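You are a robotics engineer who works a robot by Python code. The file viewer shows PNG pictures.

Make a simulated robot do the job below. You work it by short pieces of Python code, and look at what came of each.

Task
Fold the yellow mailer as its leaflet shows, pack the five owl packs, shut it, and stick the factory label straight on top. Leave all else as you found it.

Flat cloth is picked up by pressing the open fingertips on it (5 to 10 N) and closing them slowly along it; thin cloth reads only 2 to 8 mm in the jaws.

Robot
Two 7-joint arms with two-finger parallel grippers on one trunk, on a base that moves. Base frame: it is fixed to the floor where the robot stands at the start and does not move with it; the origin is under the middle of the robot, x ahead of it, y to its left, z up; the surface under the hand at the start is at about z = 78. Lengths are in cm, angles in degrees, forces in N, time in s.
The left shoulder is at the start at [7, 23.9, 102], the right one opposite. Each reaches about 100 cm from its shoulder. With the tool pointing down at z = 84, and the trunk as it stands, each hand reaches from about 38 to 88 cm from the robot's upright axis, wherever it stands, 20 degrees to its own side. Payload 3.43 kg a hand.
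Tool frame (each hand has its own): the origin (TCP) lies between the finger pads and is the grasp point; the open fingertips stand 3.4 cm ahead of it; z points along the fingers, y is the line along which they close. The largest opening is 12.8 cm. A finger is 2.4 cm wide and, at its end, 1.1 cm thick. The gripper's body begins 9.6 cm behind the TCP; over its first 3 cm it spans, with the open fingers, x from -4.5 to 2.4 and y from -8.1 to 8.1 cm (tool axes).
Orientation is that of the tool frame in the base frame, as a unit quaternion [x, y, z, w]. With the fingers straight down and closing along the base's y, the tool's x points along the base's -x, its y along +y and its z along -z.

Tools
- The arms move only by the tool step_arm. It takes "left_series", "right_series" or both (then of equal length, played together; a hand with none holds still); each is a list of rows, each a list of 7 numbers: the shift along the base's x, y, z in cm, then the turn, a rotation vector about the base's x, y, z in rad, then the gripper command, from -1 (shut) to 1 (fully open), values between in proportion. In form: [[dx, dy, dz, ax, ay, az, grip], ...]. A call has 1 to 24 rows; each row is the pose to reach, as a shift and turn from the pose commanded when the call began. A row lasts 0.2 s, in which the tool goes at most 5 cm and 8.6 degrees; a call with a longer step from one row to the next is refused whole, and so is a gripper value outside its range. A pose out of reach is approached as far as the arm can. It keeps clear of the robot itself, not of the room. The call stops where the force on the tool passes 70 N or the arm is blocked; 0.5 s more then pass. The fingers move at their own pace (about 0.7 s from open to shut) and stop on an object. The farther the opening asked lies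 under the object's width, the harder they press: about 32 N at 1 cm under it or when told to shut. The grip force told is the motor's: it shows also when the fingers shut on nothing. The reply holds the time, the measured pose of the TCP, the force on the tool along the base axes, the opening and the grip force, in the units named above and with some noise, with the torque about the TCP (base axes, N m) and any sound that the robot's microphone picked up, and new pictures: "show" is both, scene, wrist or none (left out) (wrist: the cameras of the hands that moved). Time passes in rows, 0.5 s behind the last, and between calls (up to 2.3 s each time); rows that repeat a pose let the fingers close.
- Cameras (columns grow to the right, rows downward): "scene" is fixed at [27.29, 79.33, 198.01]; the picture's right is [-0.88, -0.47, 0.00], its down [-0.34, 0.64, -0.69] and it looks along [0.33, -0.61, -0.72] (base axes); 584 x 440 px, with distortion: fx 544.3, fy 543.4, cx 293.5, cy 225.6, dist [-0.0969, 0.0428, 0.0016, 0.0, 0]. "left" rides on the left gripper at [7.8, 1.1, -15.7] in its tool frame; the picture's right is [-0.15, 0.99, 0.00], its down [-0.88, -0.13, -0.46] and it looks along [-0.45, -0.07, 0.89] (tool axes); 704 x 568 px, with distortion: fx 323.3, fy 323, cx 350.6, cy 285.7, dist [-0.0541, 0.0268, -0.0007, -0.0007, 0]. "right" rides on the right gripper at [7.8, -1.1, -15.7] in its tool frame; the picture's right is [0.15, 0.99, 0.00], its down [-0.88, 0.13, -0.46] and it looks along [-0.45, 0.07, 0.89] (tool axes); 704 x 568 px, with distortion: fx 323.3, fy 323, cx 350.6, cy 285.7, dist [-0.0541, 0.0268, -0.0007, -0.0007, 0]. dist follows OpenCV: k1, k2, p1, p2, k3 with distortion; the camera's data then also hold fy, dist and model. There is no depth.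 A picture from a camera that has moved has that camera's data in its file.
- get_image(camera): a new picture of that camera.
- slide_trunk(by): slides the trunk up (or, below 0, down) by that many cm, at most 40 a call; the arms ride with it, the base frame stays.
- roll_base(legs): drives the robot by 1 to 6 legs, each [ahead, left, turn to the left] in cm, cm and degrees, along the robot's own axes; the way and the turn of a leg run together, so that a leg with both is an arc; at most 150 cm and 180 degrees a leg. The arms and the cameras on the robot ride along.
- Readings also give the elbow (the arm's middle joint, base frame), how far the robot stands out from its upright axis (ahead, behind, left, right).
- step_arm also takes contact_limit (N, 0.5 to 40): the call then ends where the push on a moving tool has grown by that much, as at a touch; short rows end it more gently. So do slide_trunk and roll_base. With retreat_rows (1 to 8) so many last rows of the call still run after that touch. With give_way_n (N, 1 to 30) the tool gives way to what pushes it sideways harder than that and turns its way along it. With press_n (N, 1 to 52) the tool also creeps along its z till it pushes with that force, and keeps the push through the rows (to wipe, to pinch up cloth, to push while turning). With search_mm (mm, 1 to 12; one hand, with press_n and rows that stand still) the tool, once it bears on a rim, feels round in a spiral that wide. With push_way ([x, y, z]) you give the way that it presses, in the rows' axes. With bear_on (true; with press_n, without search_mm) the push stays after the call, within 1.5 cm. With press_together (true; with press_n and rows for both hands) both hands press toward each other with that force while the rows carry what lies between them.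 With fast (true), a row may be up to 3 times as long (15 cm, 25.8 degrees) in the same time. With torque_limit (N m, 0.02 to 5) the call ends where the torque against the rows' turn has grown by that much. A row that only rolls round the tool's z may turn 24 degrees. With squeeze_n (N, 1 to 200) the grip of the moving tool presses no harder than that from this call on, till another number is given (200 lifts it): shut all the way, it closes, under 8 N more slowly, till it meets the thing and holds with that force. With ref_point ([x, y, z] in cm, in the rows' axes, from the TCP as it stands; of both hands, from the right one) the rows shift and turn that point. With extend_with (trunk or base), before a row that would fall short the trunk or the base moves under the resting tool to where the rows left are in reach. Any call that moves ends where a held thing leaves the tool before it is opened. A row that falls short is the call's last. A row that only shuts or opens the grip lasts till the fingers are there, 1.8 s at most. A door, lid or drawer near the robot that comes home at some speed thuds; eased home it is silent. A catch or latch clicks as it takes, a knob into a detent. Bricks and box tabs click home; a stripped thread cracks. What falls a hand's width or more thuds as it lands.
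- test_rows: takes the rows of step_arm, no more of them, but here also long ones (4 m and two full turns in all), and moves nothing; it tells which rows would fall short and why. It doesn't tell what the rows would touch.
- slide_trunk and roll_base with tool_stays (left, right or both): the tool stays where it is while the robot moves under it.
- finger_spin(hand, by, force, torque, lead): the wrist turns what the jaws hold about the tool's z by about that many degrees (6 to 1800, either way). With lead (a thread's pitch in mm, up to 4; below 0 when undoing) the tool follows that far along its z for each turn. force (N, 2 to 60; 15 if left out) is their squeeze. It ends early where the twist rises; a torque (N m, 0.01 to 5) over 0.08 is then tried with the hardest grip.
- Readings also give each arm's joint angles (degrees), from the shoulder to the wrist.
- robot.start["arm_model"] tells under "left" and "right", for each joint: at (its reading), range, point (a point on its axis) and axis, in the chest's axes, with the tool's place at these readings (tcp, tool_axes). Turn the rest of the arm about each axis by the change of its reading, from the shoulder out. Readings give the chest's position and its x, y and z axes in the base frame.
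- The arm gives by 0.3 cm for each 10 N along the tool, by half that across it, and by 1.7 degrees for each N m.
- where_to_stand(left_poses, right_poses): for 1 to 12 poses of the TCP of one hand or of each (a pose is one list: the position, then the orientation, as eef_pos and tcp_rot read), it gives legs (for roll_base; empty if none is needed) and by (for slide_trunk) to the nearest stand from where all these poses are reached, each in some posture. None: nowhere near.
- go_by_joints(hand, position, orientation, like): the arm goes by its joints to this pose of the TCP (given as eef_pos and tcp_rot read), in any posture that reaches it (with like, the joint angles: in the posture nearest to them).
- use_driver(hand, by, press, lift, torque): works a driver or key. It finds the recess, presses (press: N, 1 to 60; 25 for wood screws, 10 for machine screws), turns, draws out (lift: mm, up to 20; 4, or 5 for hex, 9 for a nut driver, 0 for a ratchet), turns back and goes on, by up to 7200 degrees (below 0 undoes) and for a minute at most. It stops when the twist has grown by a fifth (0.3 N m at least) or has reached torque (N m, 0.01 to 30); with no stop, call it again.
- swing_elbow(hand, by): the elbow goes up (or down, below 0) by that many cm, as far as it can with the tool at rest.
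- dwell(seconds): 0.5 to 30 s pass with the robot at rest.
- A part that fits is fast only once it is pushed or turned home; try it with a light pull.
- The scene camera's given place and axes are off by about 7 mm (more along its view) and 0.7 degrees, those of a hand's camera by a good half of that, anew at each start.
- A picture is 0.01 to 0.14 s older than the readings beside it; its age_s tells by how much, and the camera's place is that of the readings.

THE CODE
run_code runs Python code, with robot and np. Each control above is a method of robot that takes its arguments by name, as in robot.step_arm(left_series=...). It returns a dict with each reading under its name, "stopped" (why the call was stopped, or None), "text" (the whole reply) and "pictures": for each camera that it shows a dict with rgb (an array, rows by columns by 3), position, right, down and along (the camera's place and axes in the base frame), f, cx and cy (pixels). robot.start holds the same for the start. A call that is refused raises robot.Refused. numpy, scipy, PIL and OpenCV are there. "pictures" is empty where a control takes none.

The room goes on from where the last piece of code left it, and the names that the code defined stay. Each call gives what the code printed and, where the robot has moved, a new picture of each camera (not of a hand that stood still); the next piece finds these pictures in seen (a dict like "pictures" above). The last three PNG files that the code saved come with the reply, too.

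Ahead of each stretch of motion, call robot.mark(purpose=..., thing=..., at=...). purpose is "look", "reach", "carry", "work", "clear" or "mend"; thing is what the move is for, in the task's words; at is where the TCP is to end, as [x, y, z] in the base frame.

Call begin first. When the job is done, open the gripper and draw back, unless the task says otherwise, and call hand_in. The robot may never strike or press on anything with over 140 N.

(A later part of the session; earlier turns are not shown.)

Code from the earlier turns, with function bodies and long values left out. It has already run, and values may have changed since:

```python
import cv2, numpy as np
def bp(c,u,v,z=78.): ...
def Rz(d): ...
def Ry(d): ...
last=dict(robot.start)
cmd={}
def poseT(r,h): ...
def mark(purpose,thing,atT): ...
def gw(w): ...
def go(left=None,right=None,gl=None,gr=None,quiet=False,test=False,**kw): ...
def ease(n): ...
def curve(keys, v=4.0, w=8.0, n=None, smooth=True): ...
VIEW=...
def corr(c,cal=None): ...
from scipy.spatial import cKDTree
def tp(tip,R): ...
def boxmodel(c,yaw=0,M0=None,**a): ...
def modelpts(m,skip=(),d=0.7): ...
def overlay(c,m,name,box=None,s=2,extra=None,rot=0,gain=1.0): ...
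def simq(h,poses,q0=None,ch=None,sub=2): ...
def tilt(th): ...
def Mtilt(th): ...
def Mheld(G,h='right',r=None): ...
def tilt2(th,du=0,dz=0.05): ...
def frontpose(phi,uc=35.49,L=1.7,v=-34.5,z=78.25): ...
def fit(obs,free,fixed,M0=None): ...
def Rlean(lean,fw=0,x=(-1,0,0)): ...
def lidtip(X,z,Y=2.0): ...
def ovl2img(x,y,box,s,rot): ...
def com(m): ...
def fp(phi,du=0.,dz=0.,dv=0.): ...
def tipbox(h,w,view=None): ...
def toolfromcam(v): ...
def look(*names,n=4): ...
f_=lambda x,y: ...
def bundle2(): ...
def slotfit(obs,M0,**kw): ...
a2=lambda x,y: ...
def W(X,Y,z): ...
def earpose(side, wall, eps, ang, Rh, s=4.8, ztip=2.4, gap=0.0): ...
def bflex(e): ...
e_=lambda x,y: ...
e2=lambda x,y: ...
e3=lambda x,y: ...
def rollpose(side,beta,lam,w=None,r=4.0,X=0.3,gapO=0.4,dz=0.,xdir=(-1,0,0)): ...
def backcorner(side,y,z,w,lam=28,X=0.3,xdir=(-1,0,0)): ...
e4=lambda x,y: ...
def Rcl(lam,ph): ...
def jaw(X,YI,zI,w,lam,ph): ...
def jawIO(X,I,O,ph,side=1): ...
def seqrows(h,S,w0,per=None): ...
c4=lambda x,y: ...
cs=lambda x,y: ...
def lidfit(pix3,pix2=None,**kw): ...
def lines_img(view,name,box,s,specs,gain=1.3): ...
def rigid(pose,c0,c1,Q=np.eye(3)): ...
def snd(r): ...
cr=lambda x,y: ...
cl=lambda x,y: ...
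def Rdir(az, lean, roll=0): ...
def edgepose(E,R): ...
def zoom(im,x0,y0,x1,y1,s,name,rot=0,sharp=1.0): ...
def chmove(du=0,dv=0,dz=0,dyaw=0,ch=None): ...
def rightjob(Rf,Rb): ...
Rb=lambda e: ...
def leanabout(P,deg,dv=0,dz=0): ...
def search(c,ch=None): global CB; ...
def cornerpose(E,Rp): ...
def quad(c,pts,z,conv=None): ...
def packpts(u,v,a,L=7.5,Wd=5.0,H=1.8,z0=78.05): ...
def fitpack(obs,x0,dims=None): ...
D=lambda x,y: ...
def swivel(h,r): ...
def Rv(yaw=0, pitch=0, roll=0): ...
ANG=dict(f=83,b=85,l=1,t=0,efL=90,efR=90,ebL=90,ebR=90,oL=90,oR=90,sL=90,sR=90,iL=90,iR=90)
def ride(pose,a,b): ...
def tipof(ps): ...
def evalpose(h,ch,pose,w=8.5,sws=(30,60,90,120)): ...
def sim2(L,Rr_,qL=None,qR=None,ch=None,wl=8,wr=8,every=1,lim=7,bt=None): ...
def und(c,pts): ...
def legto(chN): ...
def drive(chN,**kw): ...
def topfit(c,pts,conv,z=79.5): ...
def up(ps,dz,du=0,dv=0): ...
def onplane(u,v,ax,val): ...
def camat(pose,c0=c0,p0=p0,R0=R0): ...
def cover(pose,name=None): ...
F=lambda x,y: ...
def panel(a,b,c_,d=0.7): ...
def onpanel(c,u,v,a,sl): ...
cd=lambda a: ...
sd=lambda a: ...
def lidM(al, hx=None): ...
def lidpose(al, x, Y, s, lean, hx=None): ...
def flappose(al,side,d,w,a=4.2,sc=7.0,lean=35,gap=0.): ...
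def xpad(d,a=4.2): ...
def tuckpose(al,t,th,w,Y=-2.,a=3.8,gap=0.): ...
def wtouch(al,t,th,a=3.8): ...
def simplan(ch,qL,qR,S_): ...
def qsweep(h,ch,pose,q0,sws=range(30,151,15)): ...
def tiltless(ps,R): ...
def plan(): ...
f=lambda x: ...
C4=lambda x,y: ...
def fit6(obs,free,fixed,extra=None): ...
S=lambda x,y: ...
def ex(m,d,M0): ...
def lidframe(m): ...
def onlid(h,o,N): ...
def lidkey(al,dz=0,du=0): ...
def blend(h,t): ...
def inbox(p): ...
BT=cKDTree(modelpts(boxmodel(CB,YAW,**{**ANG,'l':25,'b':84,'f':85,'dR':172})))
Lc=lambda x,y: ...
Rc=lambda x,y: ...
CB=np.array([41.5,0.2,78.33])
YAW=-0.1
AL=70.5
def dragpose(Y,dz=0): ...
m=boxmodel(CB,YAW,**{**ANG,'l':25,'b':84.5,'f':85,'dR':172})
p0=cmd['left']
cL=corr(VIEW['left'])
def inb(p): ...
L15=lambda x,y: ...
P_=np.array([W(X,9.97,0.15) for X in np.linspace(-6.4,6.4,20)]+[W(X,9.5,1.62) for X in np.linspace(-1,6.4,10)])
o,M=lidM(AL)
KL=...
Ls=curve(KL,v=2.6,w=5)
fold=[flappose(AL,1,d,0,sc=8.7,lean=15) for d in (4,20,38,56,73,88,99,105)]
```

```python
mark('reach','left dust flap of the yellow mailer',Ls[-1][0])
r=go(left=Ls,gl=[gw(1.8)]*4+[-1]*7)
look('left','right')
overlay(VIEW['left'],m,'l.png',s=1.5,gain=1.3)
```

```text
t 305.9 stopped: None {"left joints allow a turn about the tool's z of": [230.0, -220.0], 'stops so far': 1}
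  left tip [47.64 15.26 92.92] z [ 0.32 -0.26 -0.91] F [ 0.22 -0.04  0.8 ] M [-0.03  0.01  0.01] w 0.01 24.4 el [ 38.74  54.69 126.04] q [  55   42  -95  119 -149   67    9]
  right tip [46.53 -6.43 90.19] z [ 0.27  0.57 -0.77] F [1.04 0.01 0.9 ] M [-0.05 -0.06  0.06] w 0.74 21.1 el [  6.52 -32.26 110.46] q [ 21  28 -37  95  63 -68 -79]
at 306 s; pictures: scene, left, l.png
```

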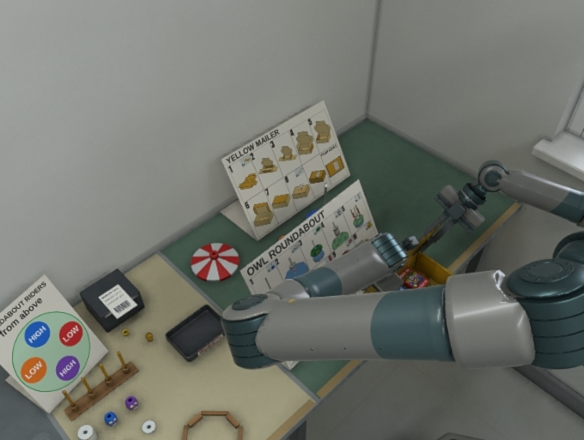

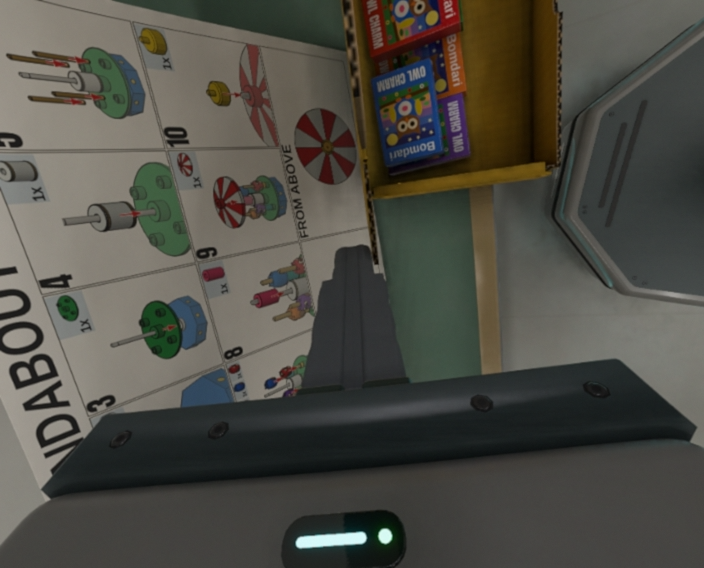

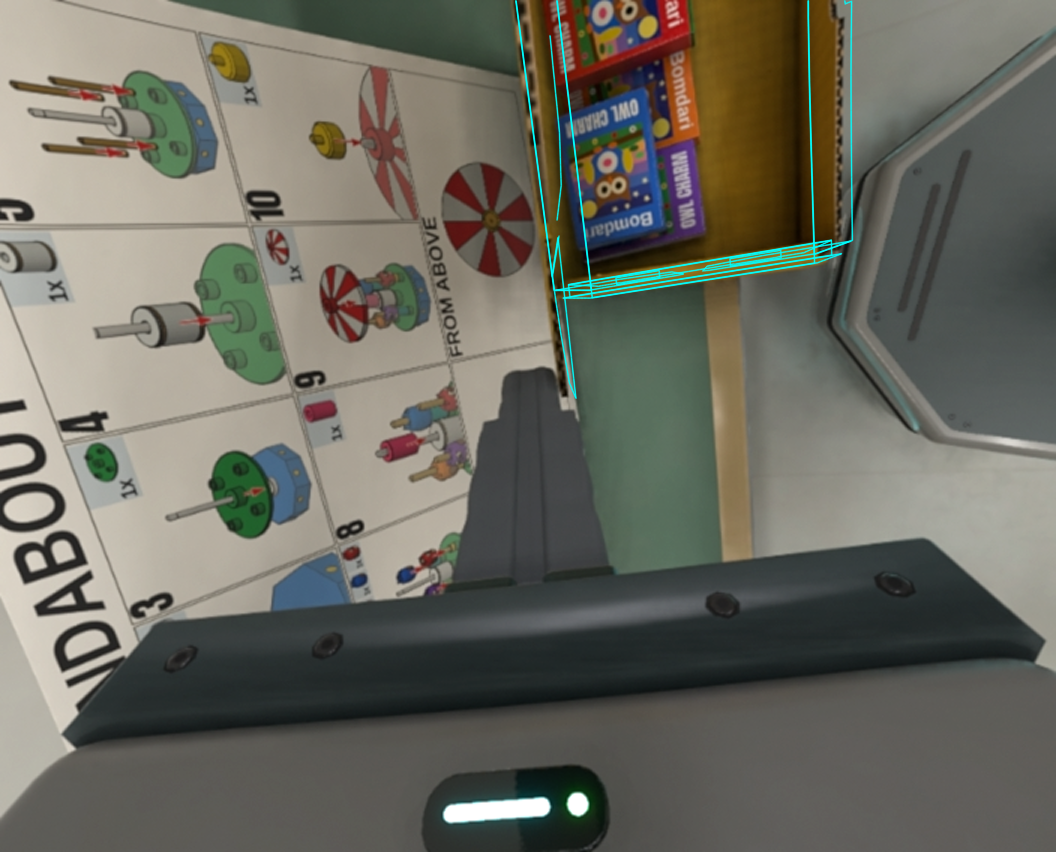

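```python
fold=[flappose(AL,1,d,0,sc=8.7,lean=15) for d in (4,20,38,56,73,88,100,107)]
mark('work','left dust flap of the yellow mailer',fold[-1][0])
r=go(left=fold)
look('left','right','scene')
m=boxmodel(CB,YAW,**{**ANG,'l':25,'b':84.5,'f':85,'dR':172,'dL':107})
overlay(VIEW['left'],m,'l.png',box=(200,0,600,380),s=2.6,gain=1.6)
overlay(VIEW['right'],m,'r.png',box=(280,40,630,380),s=3,gain=1.5)
```

```text
t 308.0 stopped: None {"left joints allow a turn about the tool's z of": [230.0, -190.0], 'stops so far': 1}
  left tip [42.18 10.04 90.97] z [ 0.32 -0.25 -0.91] F [2.   2.31 0.6 ] M [ 0.09 -0.01  0.08] w 0.01 24.1 el [ 38.65  49.77 121.9 ] q [  51   34  -96  120 -155   74   16]
  right tip [46.42 -6.68 90.33] z [ 0.27  0.57 -0.78] F [ 0.39 -3.23  0.1 ] M [-0.19 -0.07  0.23] w 0.76 21.7 el [  6.99 -32.46 110.94] q [ 22  28 -37  95  63 -68 -79]
at 308 s; pictures: scene, left, l.png, r.png
```

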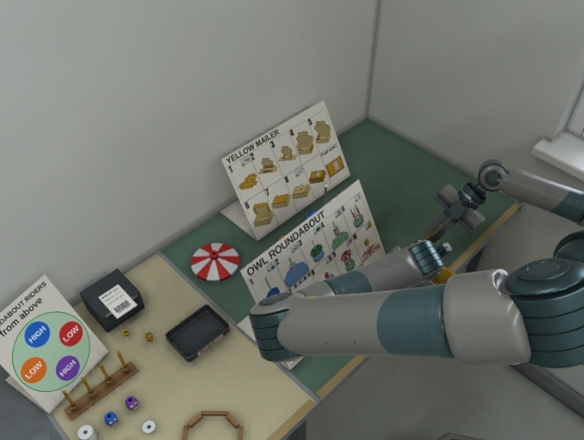

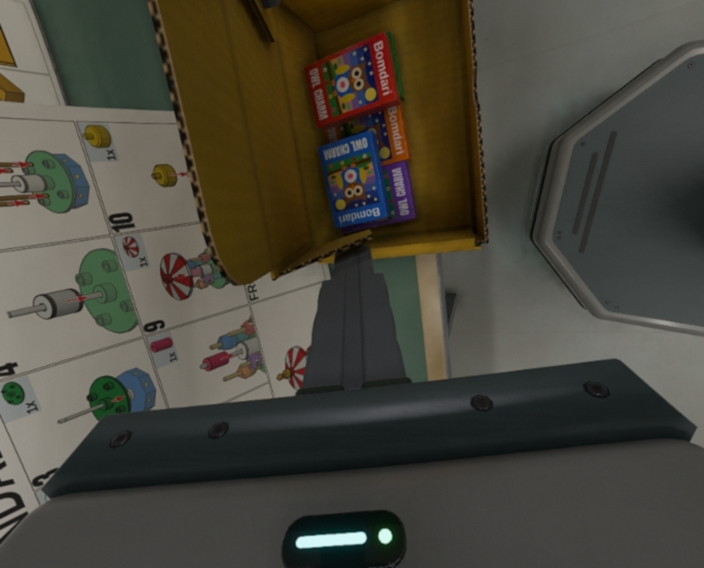

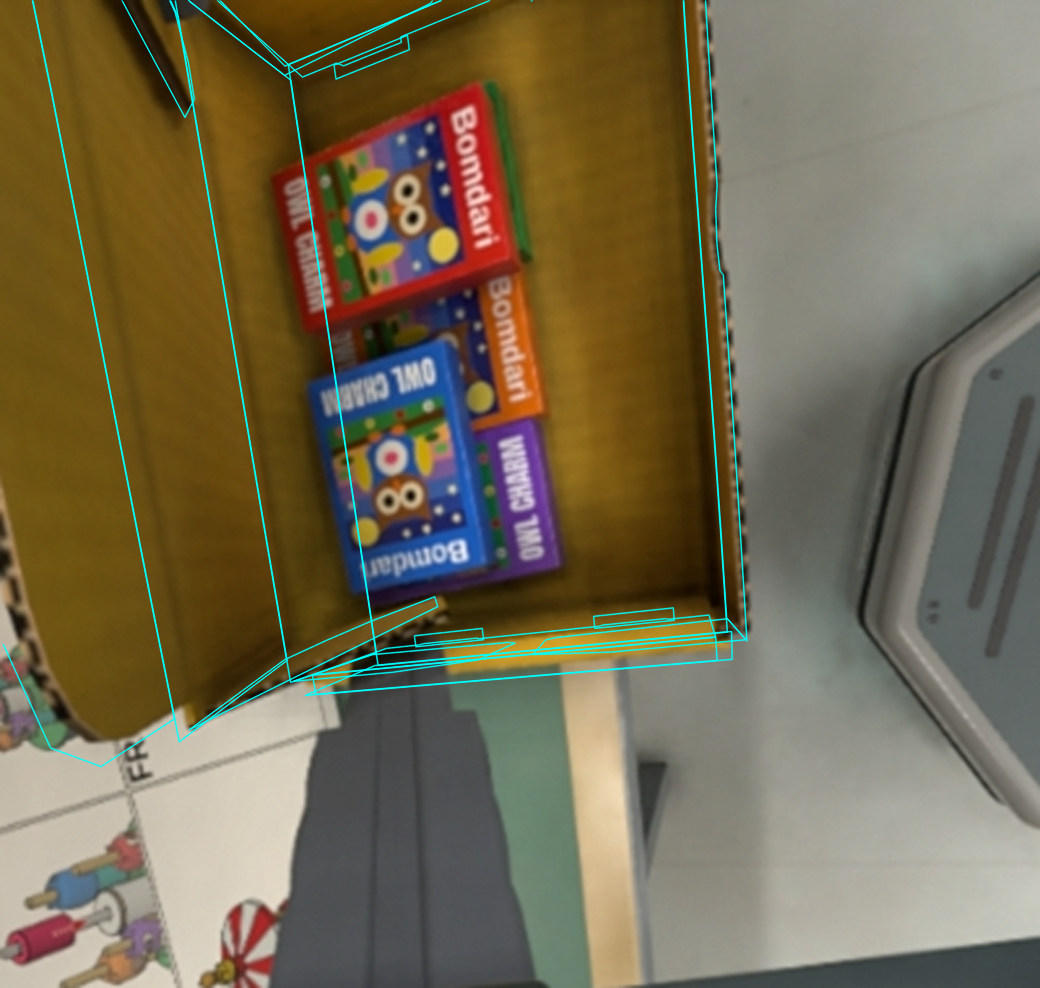

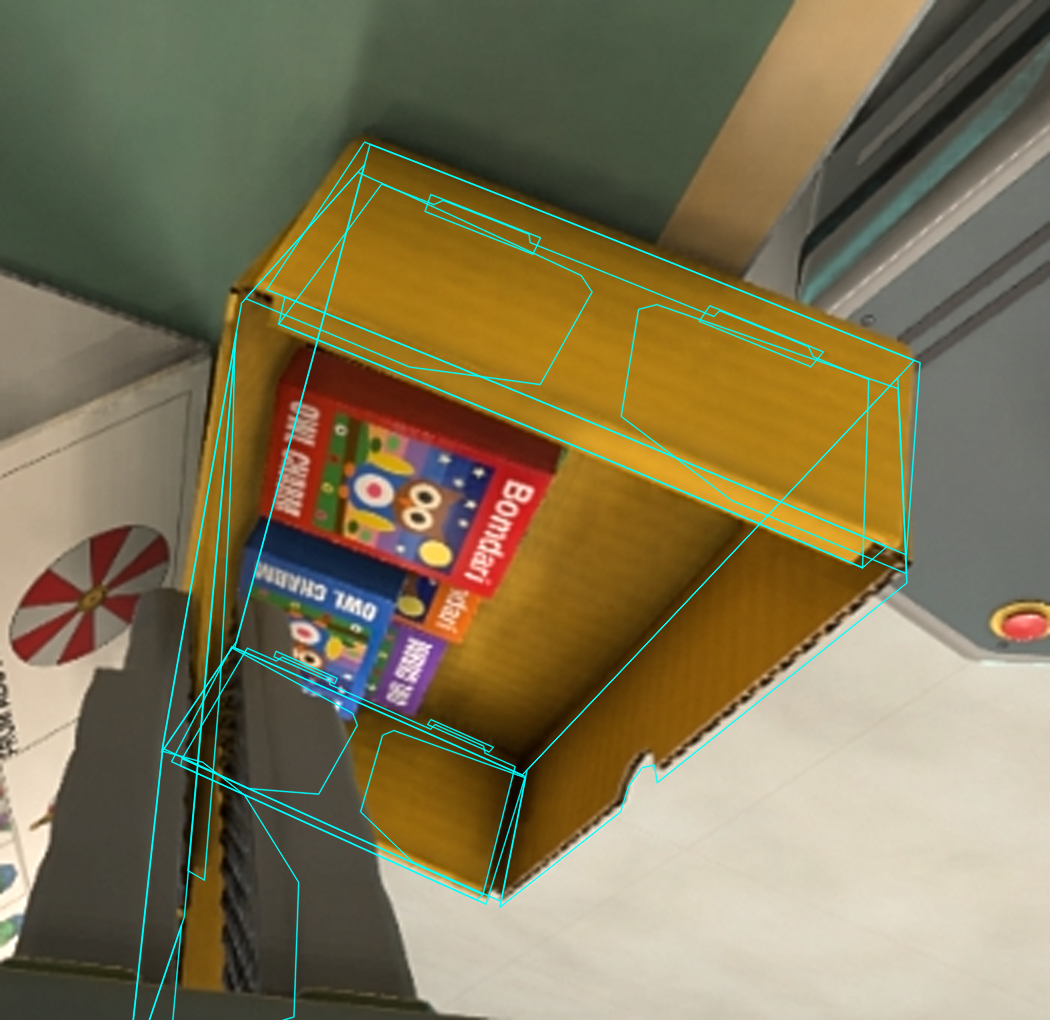

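```python
def swing(ps,al0,al1,hx0,hx1):
    o0,M0_=lidM(al0,hx0); o1,M1=lidM(al1,hx1); Q=M1@M0_.T
    return (o1+Q@(ps[0]-o0),Q@ps[1])
AL=70.9; HX=7.15
o,M=lidM(AL)
for h in ('left','right'): print(h,M.T@(tipof(poseT(last,h))-o),M.T@(tipof(cmd[h])-o),M.T@cmd[h][1][:,2])
AL2=39.; HX2=7.0
es=ease(8)
Rs=[swing(cmd['right'],AL,AL+(AL2-AL)*t,HX,HX+(HX2-HX)*t) for t in es]
Ls=[tiltless(swing(cmd['left'],AL,AL+(AL2-AL)*t,HX,HX+(HX2-HX)*t),Rz(YAW)@Ry(-(19.5-9*t))@Rv(90,-15)) for t in es]
def bt_for(al,t=0,dL=105,dR=172): return cKDTree(modelpts(boxmodel(CB,YAW,**{**ANG,'l':180-al-86.5,'b':86.5,'f':85,'dR':dR,'dL':dL,'t':t})))
qL,qR=sim2(Ls,Rs,wl=0.1,wr=0.7,every=3,bt=bt_for(39))
HXs=HX; HX=HX2
T5=[tiltless(lidpose(AL2,3,13,11,15),Rv(90,-12)),tuckpose(AL2,0,5,4,Y=11,gap=2)]+[tuckpose(AL2,t,th,5,Y=3) for t,th in ((0,5),(35,3),(70,0),(104,0))]+[tuckpose(22,104,12,5,Y=3),tp(W(-4,3,6.5),Rv(90+YAW,0))]
sim2(curve([Ls[-1]]+T5[:2],n=4)+T5[2:],[Rs[-1]],qL=qL,qR=qR,wl=5,wr=0.7,bt=bt_for(39))
HX=HXs
```

```text
left [4.05 9.84 8.14] [3.94 9.74 8.33] [-0.01 -0.26 -0.97]
right [ 0.22 -6.87  6.15] [ 0.17 -6.67  6.32] [ 0.    0.57 -0.82]
0  L tip [41.9  9.9 90.9] el [ 39.  50. 122.] q [  51   33  -96  119 -154   73   15]  {'box': 0.1}
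   R tip [46.1 -6.5 90.4] el [  6. -32. 110.] q [ 20  28 -36  96  62 -66 -80]  {'box': 1.4}
   pair 14.5
3  L tip [40.6  9.9 89.2] el [ 38.  50. 121.] q [  50   33  -96  117 -151   71   14]  {'box': 0.1}
   R tip [44.8 -6.5 89.7] el [  0. -33. 109.] q [ 12  31 -34 100  59 -52 -89]  {'box': 0.2}
   pair 14.4
6  L tip [39.7  9.9 87.2] el [ 38.  50. 121.] q [  49   33  -96  114 -148   67   13]  {'box': 0.0}
   R tip [43.6 -6.5 88.7] el [ -5. -32. 109.] q [   4   32  -34  100   62  -36 -103]  {'box': 0.0}
   pair 14.4
7  L tip [39.6  9.9 86.8] el [ 38.  50. 121.] q [  49   33  -96  113 -147   67   12]  {'box': 0.1}
   R tip [43.5 -6.5 88.4] el [ -5. -32. 109.] q [   3   32  -34  100   64  -32 -107]  {'box': 0.1}
   pair 14.4
0  L tip [38.7 12.1 87.7] el [ 39.  51. 122.] q [  51   35  -96  115 -140   67   10]  {'box': 1.3}
   R tip [43.5 -6.5 88.4] el [ -5. -32. 109.] q [   3   32  -34  100   64  -32 -107]  {'box': 0.1}
   pair 16.4
1  L tip [38.3 13.3 90.7] el [ 40.  50. 124.] q [  55   35  -95  116 -130   73   10]  {'box': 2.2}
   pair 17.8
2  L tip [39.3 12.3 95. ] el [ 43.  47. 126.] q [  60   30  -95  118 -127   84   14]  {'box': 1.6}
   pair 17.5
3  L tip [40.  11.2 97.1] el [ 44.  44. 127.] q [  63   27  -94  118 -124   88   16]  {'box': 1.9}
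   pair 17.2
4  L tip [39.2  3.2 95.6] el [ 44.  36. 126.] q [  62   16  -94  108 -124   89   17]  {'box': 0.2}
   pair 9.6
5  L tip [38.3  3.2 93.3] el [ 43.  36. 124.] q [  60   16  -95  106 -124   87   16]  {'box': 0.2}
   pair 8.7
6  L tip [37.6  3.2 90.9] el [ 42.  36. 123.] q [  58   16  -95  102 -123   84   13]  {'box': 0.1}
   pair 8.0
7  L tip [39.2  3.2 89.4] el [ 42.  36. 123.] q [  58   16  -95   98 -123   82   10]  {'box': 0.1}
   pair 6.9
8  L tip [38.3  3.2 86.2] el [ 41.  35. 121.] q [  55   14 -102  102 -140   84   20]  {'box': 0.1}
   pair 4.6
9  L tip [37.5  3.2 84.8] el [ 41.  36. 121.] q [  55   14  -99   95 -126   78   10]  {'table': 6.8, 'box': 0.1}
   pair 3.7
at 308 s; pictures: none, as the robot has not moved
```

```python
mark('work','lid of the yellow mailer',Rs[-1][0])
r=go(left=Ls,right=Rs)
AL=AL2; HX=HX2
look('left','right','scene')
m=boxmodel(CB,YAW,**{**ANG,'l':180-AL-87,'b':87,'f':85,'dR':172,'dL':107})
overlay(VIEW['left'],m,'l.png',box=(200,0,600,380),s=2.6,gain=1.6)
overlay(VIEW['right'],m,'r.png',box=(250,20,630,380),s=2.8,gain=1.5)
overlay(VIEW['scene'],m,'s.png',box=(334,208,484,348),s=6,gain=1.5)
```

```text
t 310.2 stopped: None {"left joints allow a turn about the tool's z of": [230.0, -210.0], "right joints allow a turn about the tool's z of": [230.0, -240.0], 'stops so far': 1}
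  left tip [39.29 10.   86.67] z [ 0.17 -0.26 -0.95] F [-0.44  2.38  1.5 ] M [ 0.04 -0.01  0.03] w 0.01 23.9 el [ 37.52  50.04 120.41] q [  48   33  -96  114 -147   67   12]
  right tip [43.58 -6.62 88.21] z [ 0.64  0.56 -0.52] F [ 1.04 -3.97  0.8 ] M [-0.24 -0.06 -0.06] w 0.72 20.5 el [ -5.49 -32.36 108.78] q [   3   32  -35  100   62  -31 -106]
at 310 s; pictures: scene, right, left, l.png, r.png, s.png
```

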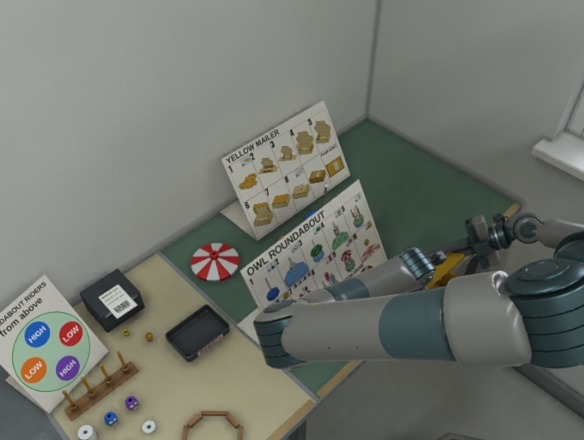

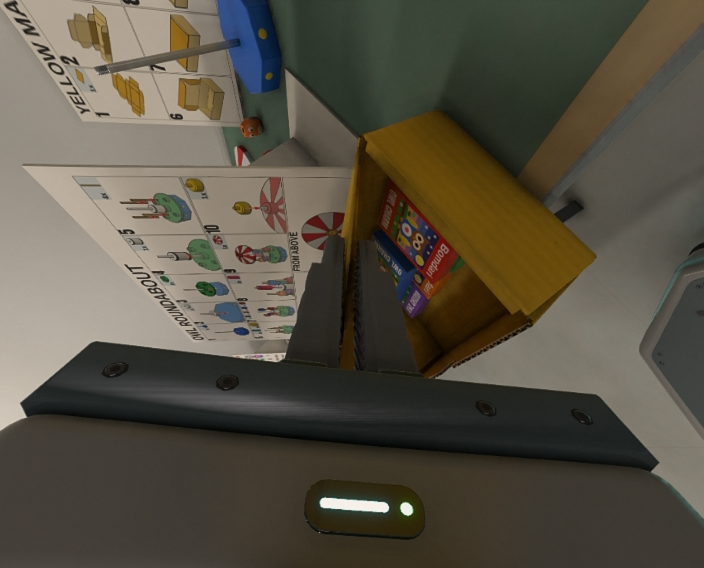

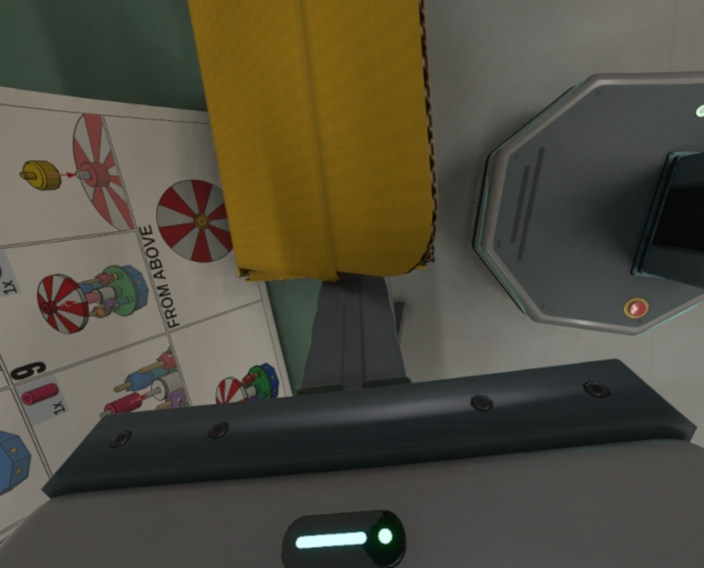

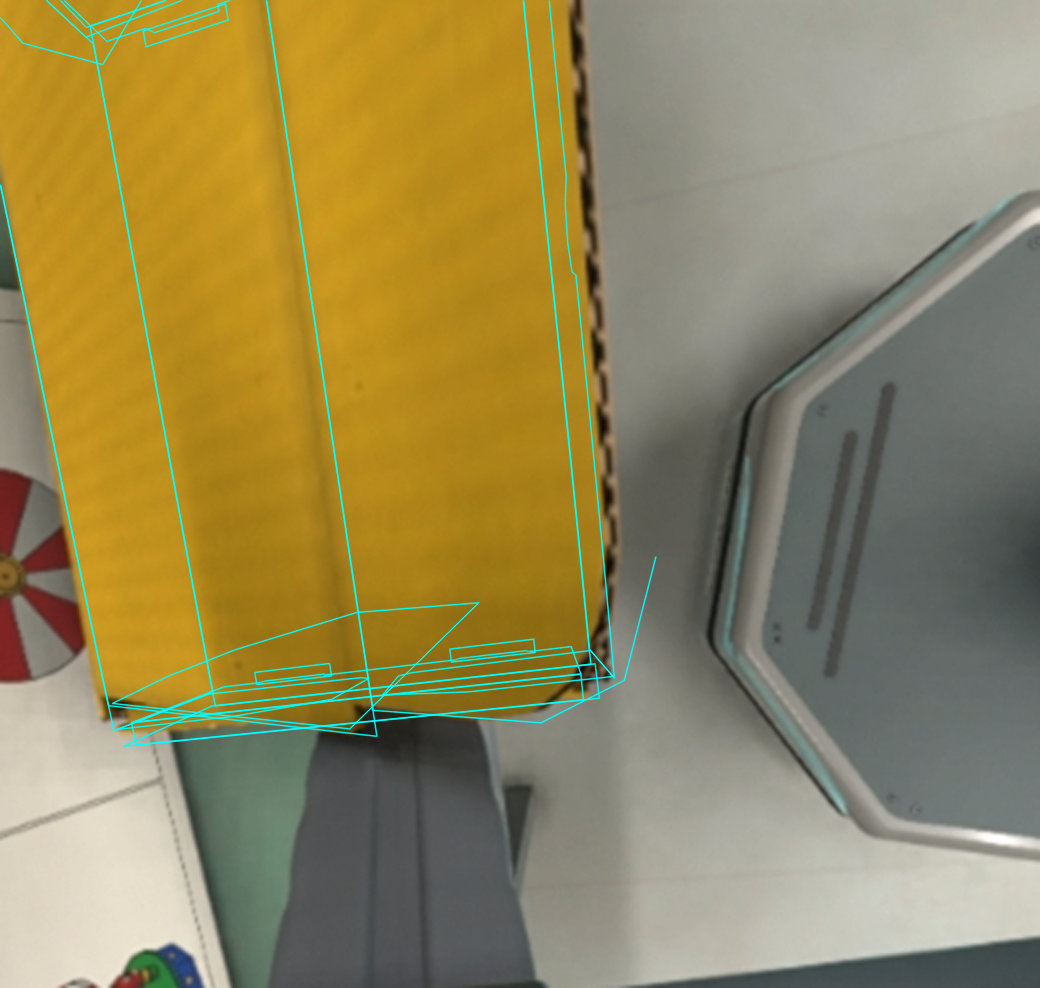

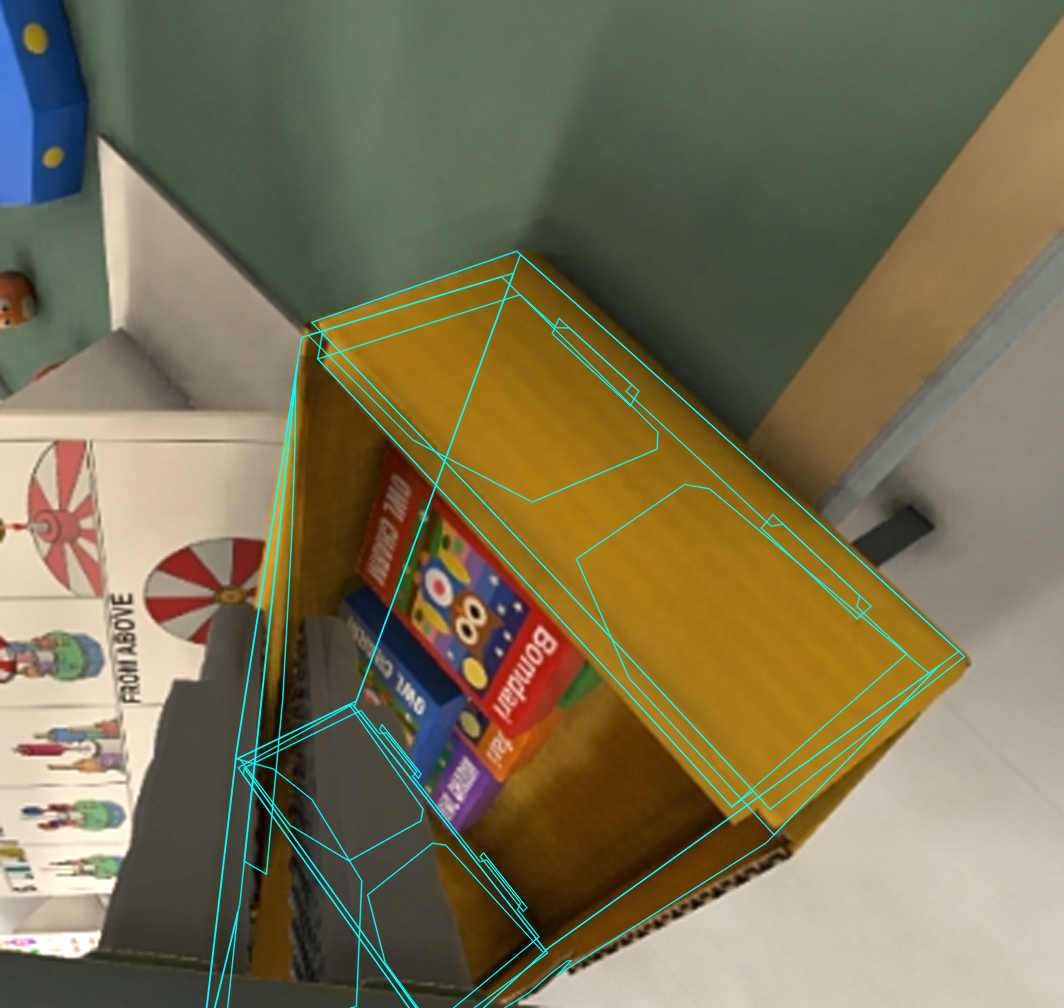

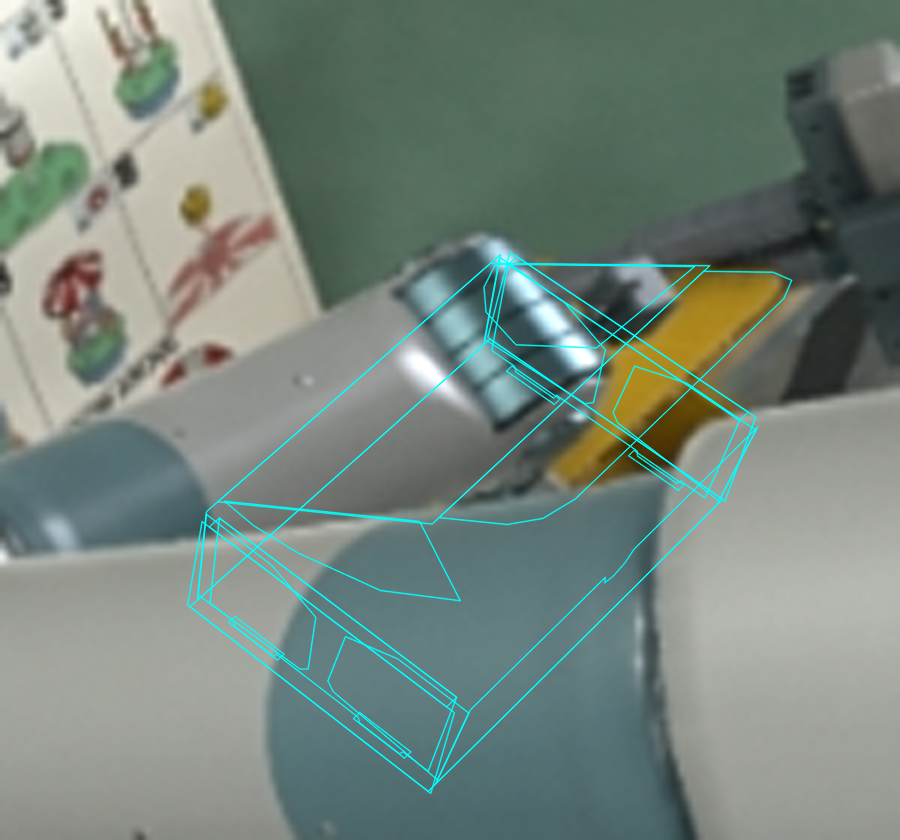

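```python
Lc=lambda x,y:(200+(x+.5)/2.6-.5,(y+.5)/2.6-.5)
Rc=lambda x,y:(250+(x+.5)/2.8-.5,20+(y+.5)/2.8-.5)
obs=[('right','oR',1,Rc(525,257)),('right','oR',0,Rc(966,662)),('right','front',8,Rc(790,850)),('right','back',3,Rc(308,328)),('right','front',7,Rc(570,968)),
('left','back',2,Lc(108,712)),('left','tuck',1,Lc(353,708)),('left','tuck',3,Lc(590,662)),('left','tuck',4,Lc(613,555))]
def exR(m,d,M0):
    n=np.cross(m['lid'][1]-m['lid'][0],m['lid'][3]-m['lid'][0]); n/=np.linalg.norm(n); n*=-np.sign(n[2])
    return [5*(n@(tipof(poseT(last,'right'))-m['lid'][0])-0.22)]
m,d,M0=fit6(obs,dict(u=41.4,v=0,yaw=0,l=53,f=83,b=86,t=0),{**ANG,'dR':172,'dL':107},exR)
m,d,M0=fit6(obs,dict(u=41.4,v=0,z=78.3,pitch=0,roll=0,yaw=0,l=53,f=83,b=86,t=0),{**ANG,'dR':172,'dL':107},exR)
print(m['lid'],m['tuck'])
o,M=lidM(39); print(o,o+12.94*M[:,2],o+18.64*M[:,2])
overlay(VIEW['left'],m,'l.png',box=(200,0,600,380),s=2.6,gain=1.6)
overlay(VIEW['right'],m,'r.png',box=(250,20,630,380),s=2.8,gain=1.5)
```

```text
{'u': 41.44, 'v': -0.01, 'yaw': -0.65, 'l': 54.23, 'f': 83.74, 'b': 85.89, 't': -1.53} res [-0.2 -4.6  3.8 -1.4 -2.3  1.  -1.4 -0.3 -2.   4.1 -0.5  3.6 -0.1 -2.2 -0.9  5.1  1.6 -2.5] [0.68]
{'u': 41.49, 'v': 0.19, 'z': 78.17, 'pitch': 0.1, 'roll': 0.61, 'yaw': -0.66, 'l': 55.56, 'f': 83.21, 'b': 85.22, 't': -1.14} res [ 1.3 -3.2  2.6 -1.9 -0.8 -0.7  0.8 -1.  -1.2  3.4 -1.3  5.4 -0.1 -1.6 -0.9  4.5  1.5 -2.1] [-0.16]
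[[48.57 -9.7  84.3 ]
 [48.8   9.79 84.51]
 [38.79  9.82 92.71]
 [38.56 -9.68 92.5 ]] [[38.57 -9.23 92.51]
 [38.78  9.37 92.71]
 [35.94  9.38 95.13]
 [34.87  8.78 96.03]
 [34.42  7.38 96.39]
 [34.25 -7.21 96.23]
 [34.67 -8.62 95.85]
 [35.73 -9.22 94.93]]
[48.5   0.19 84.6 ] [38.44  0.21 92.74] [34.01  0.21 96.33]
at 310 s; pictures: l.png, r.png
```

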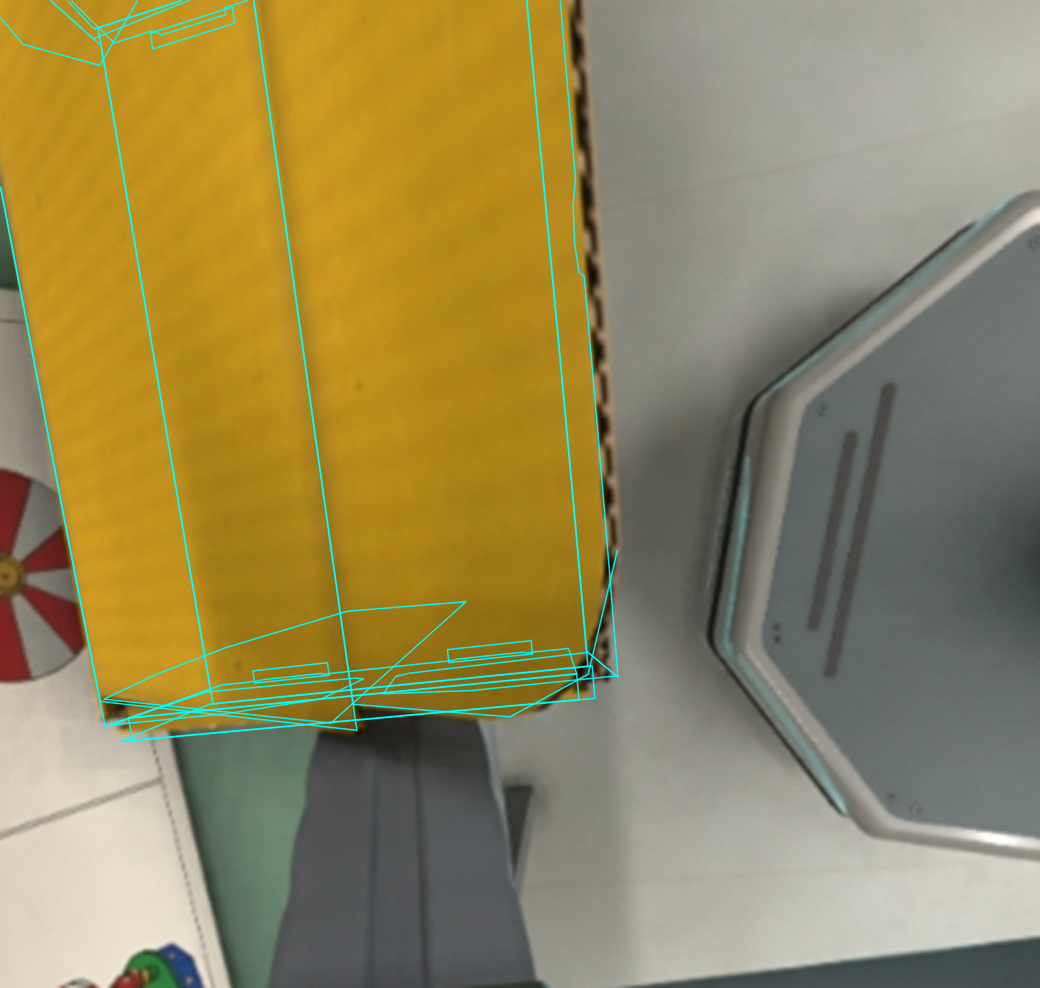

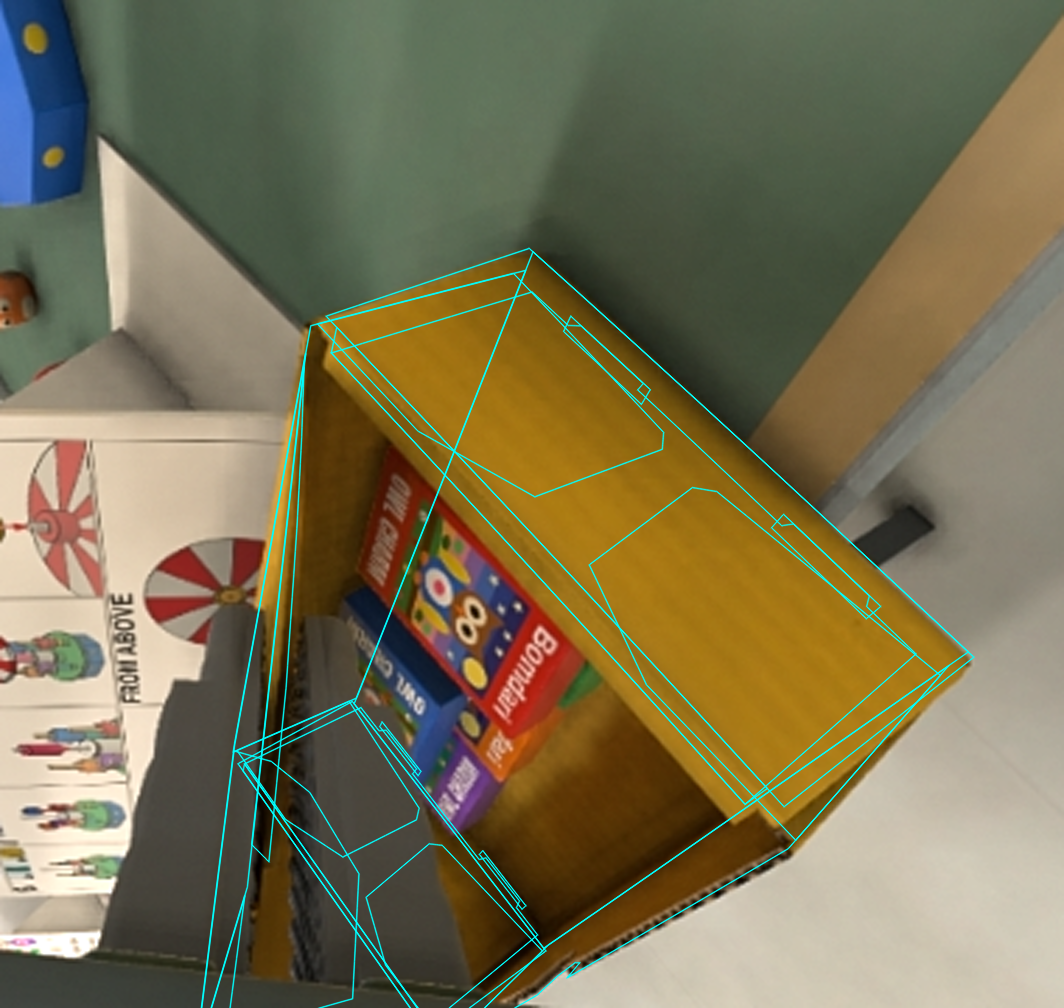

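```python
CB=np.array([41.5,0.1,78.33]); YAW=-0.5; HX=7.15; HZ=6.17; AL=39.4
TH=0.6; WT=5.2
def tk(t,gap=0,Y=3,al=None,th=None,w=WT):
    al=AL if al is None else al; th=TH if th is None else th
    return tuckpose(al,t,th,w,Y=Y,a=(4.3 if t-al-th<0 else 3.2),gap=gap)
print([np.round(wtouch(AL,t,TH,a=3.2),2) for t in (70,80,90,101)])
t0=tipof(cmd['left'])
KL=[cmd['left'],tp(t0+[0,2.6,1.2],cmd['left'][1]),tp([39.3,13.2,93],Rv(90+YAW,-8)),up(tk(0,Y=11.5),1.6),up(tk(0,Y=6),1.5),up(tk(0),0.5)]
Ls=curve(KL,v=2.6,w=5)
for p in Ls: print(tipof(p))
fold=[tk(t) for t in (4,16,30,45,60,74,86,95,101)]
for p in fold: print(tipof(p))
down=[swing(fold[-1],AL,a,HX,HX) for a in (33,26,18)]
sim2(Ls+fold+down,None,wl=5.2,wr=0.7,every=2,bt=bt_for(39.4))
```

```text
[array([ 4.83, 10.47]), array([5.1 , 9.74]), array([5.21, 9.1 ]), array([5.16, 8.52])]
[39.56 11.3  87.17]
[39.49 12.69 88.55]
[39.43 12.97 90.46]
[39.33 13.17 92.65]
[39.28 12.93 95.06]
[39.23 11.84 97.12]
[39.2   9.45 97.18]
[39.18  6.9  97.12]
[39.16  4.4  96.67]
[39.15  3.12 96.1 ]
[38.96  3.12 95.37]
[38.49  3.13 94.6 ]
[38.16  3.13 93.6 ]
[38.08  3.13 92.58]
[38.23  3.13 91.76]
[38.56  3.13 91.05]
[38.97  3.12 90.52]
[39.35  3.12 90.19]
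[39.62  3.12 90.  ]
0  L tip [39.6 11.3 87.2] el [ 38.  51. 121.] q [  49   35  -96  115 -147   67   12]  {'box': 0.6}
   pair 15.6
2  L tip [39.4 13.  90.5] el [ 40.  51. 124.] q [  54   36  -95  117 -135   71    9]  {'box': 2.1}
   pair 17.3
4  L tip [39.3 12.9 95.1] el [ 42.  48. 127.] q [  60   33  -93  117 -122   80   10]  {'box': 2.3}
   pair 18.0
6  L tip [39.2  9.5 97.2] el [ 44.  43. 127.] q [  63   25  -93  114 -119   87   13]  {'box': 1.4}
   pair 15.6
8  L tip [39.2  4.4 96.7] el [ 44.  38. 127.] q [  63   18  -93  108 -118   87   14]  {'box': 1.0}
   pair 11.1
10  L tip [39.   3.1 95.4] el [ 44.  36. 126.] q [  62   16  -94  105 -119   87   13]  {'box': 0.2}
   pair 9.3
12  L tip [38.2  3.1 93.6] el [ 43.  36. 125.] q [  61   16  -95  104 -121   86   14]  {'box': 0.2}
   pair 8.6
14  L tip [38.2  3.1 91.8] el [ 43.  36. 124.] q [  59   16  -95  102 -122   84   13]  {'box': 0.2}
   pair 7.9
16  L tip [39.   3.1 90.5] el [ 43.  36. 124.] q [  59   16  -96  100 -123   82   11]  {'box': 0.1}
   pair 7.5
18  L tip [39.6  3.1 90. ] el [ 43.  36. 124.] q [  59   16  -96   99 -123   82   10]  {'box': 0.1}
   pair 7.3
20  L tip [38.6  3.1 87.7] el [ 41.  35. 122.] q [  56   13 -103  104 -140   85   22]  {'box': 0.1}
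   pair 5.4
21  L tip [38.2  3.1 86.3] el [ 40.  34. 120.] q [  54   11 -107  104 -151   89   27]  {'box': 0.2}
   pair 5.2
at 310 s; pictures: none, as the robot has not moved
```

```python
mark('reach','tuck flap of the yellow mailer',Ls[-1][0])
r=go(left=Ls,gl=[-1]*3+[gw(WT)]*7)
look('left','right','scene')
m=boxmodel(CB,YAW,**{**ANG,'l':180-AL-85.5,'b':85.5,'f':84,'dR':172,'dL':88})
overlay(VIEW['left'],m,'l.png',s=1.5,gain=1.4)
overlay(VIEW['right'],None,'r.png',box=(300,130,560,400),s=4,gain=2.2)
overlay(VIEW['scene'],None,'s.png',box=(334,208,484,348),s=6,gain=1.7)
```

```text
t 312.9 stopped: None {"left joints allow a turn about the tool's z of": [200.0, -180.0], 'stops so far': 1}
  left tip [38.99  3.03 95.81] z [ 0.01  0.   -1.  ] F [0.73 0.34 0.5 ] M [ 0.02 -0.02 -0.01] w 5.22 0.0 el [ 44.17  36.33 126.29] q [  63   16  -94  106 -119   87   14]
  right tip [43.52 -6.57 88.22] z [ 0.64  0.57 -0.52] F [ 0.16 -0.16  0.7 ] M [-0.15 -0.03 -0.03] w 0.77 20.7 el [ -5.3  -32.47 108.97] q [   3   33  -35  100   63  -31 -106]
at 313 s; pictures: scene, left, l.png, r.png, s.png
```

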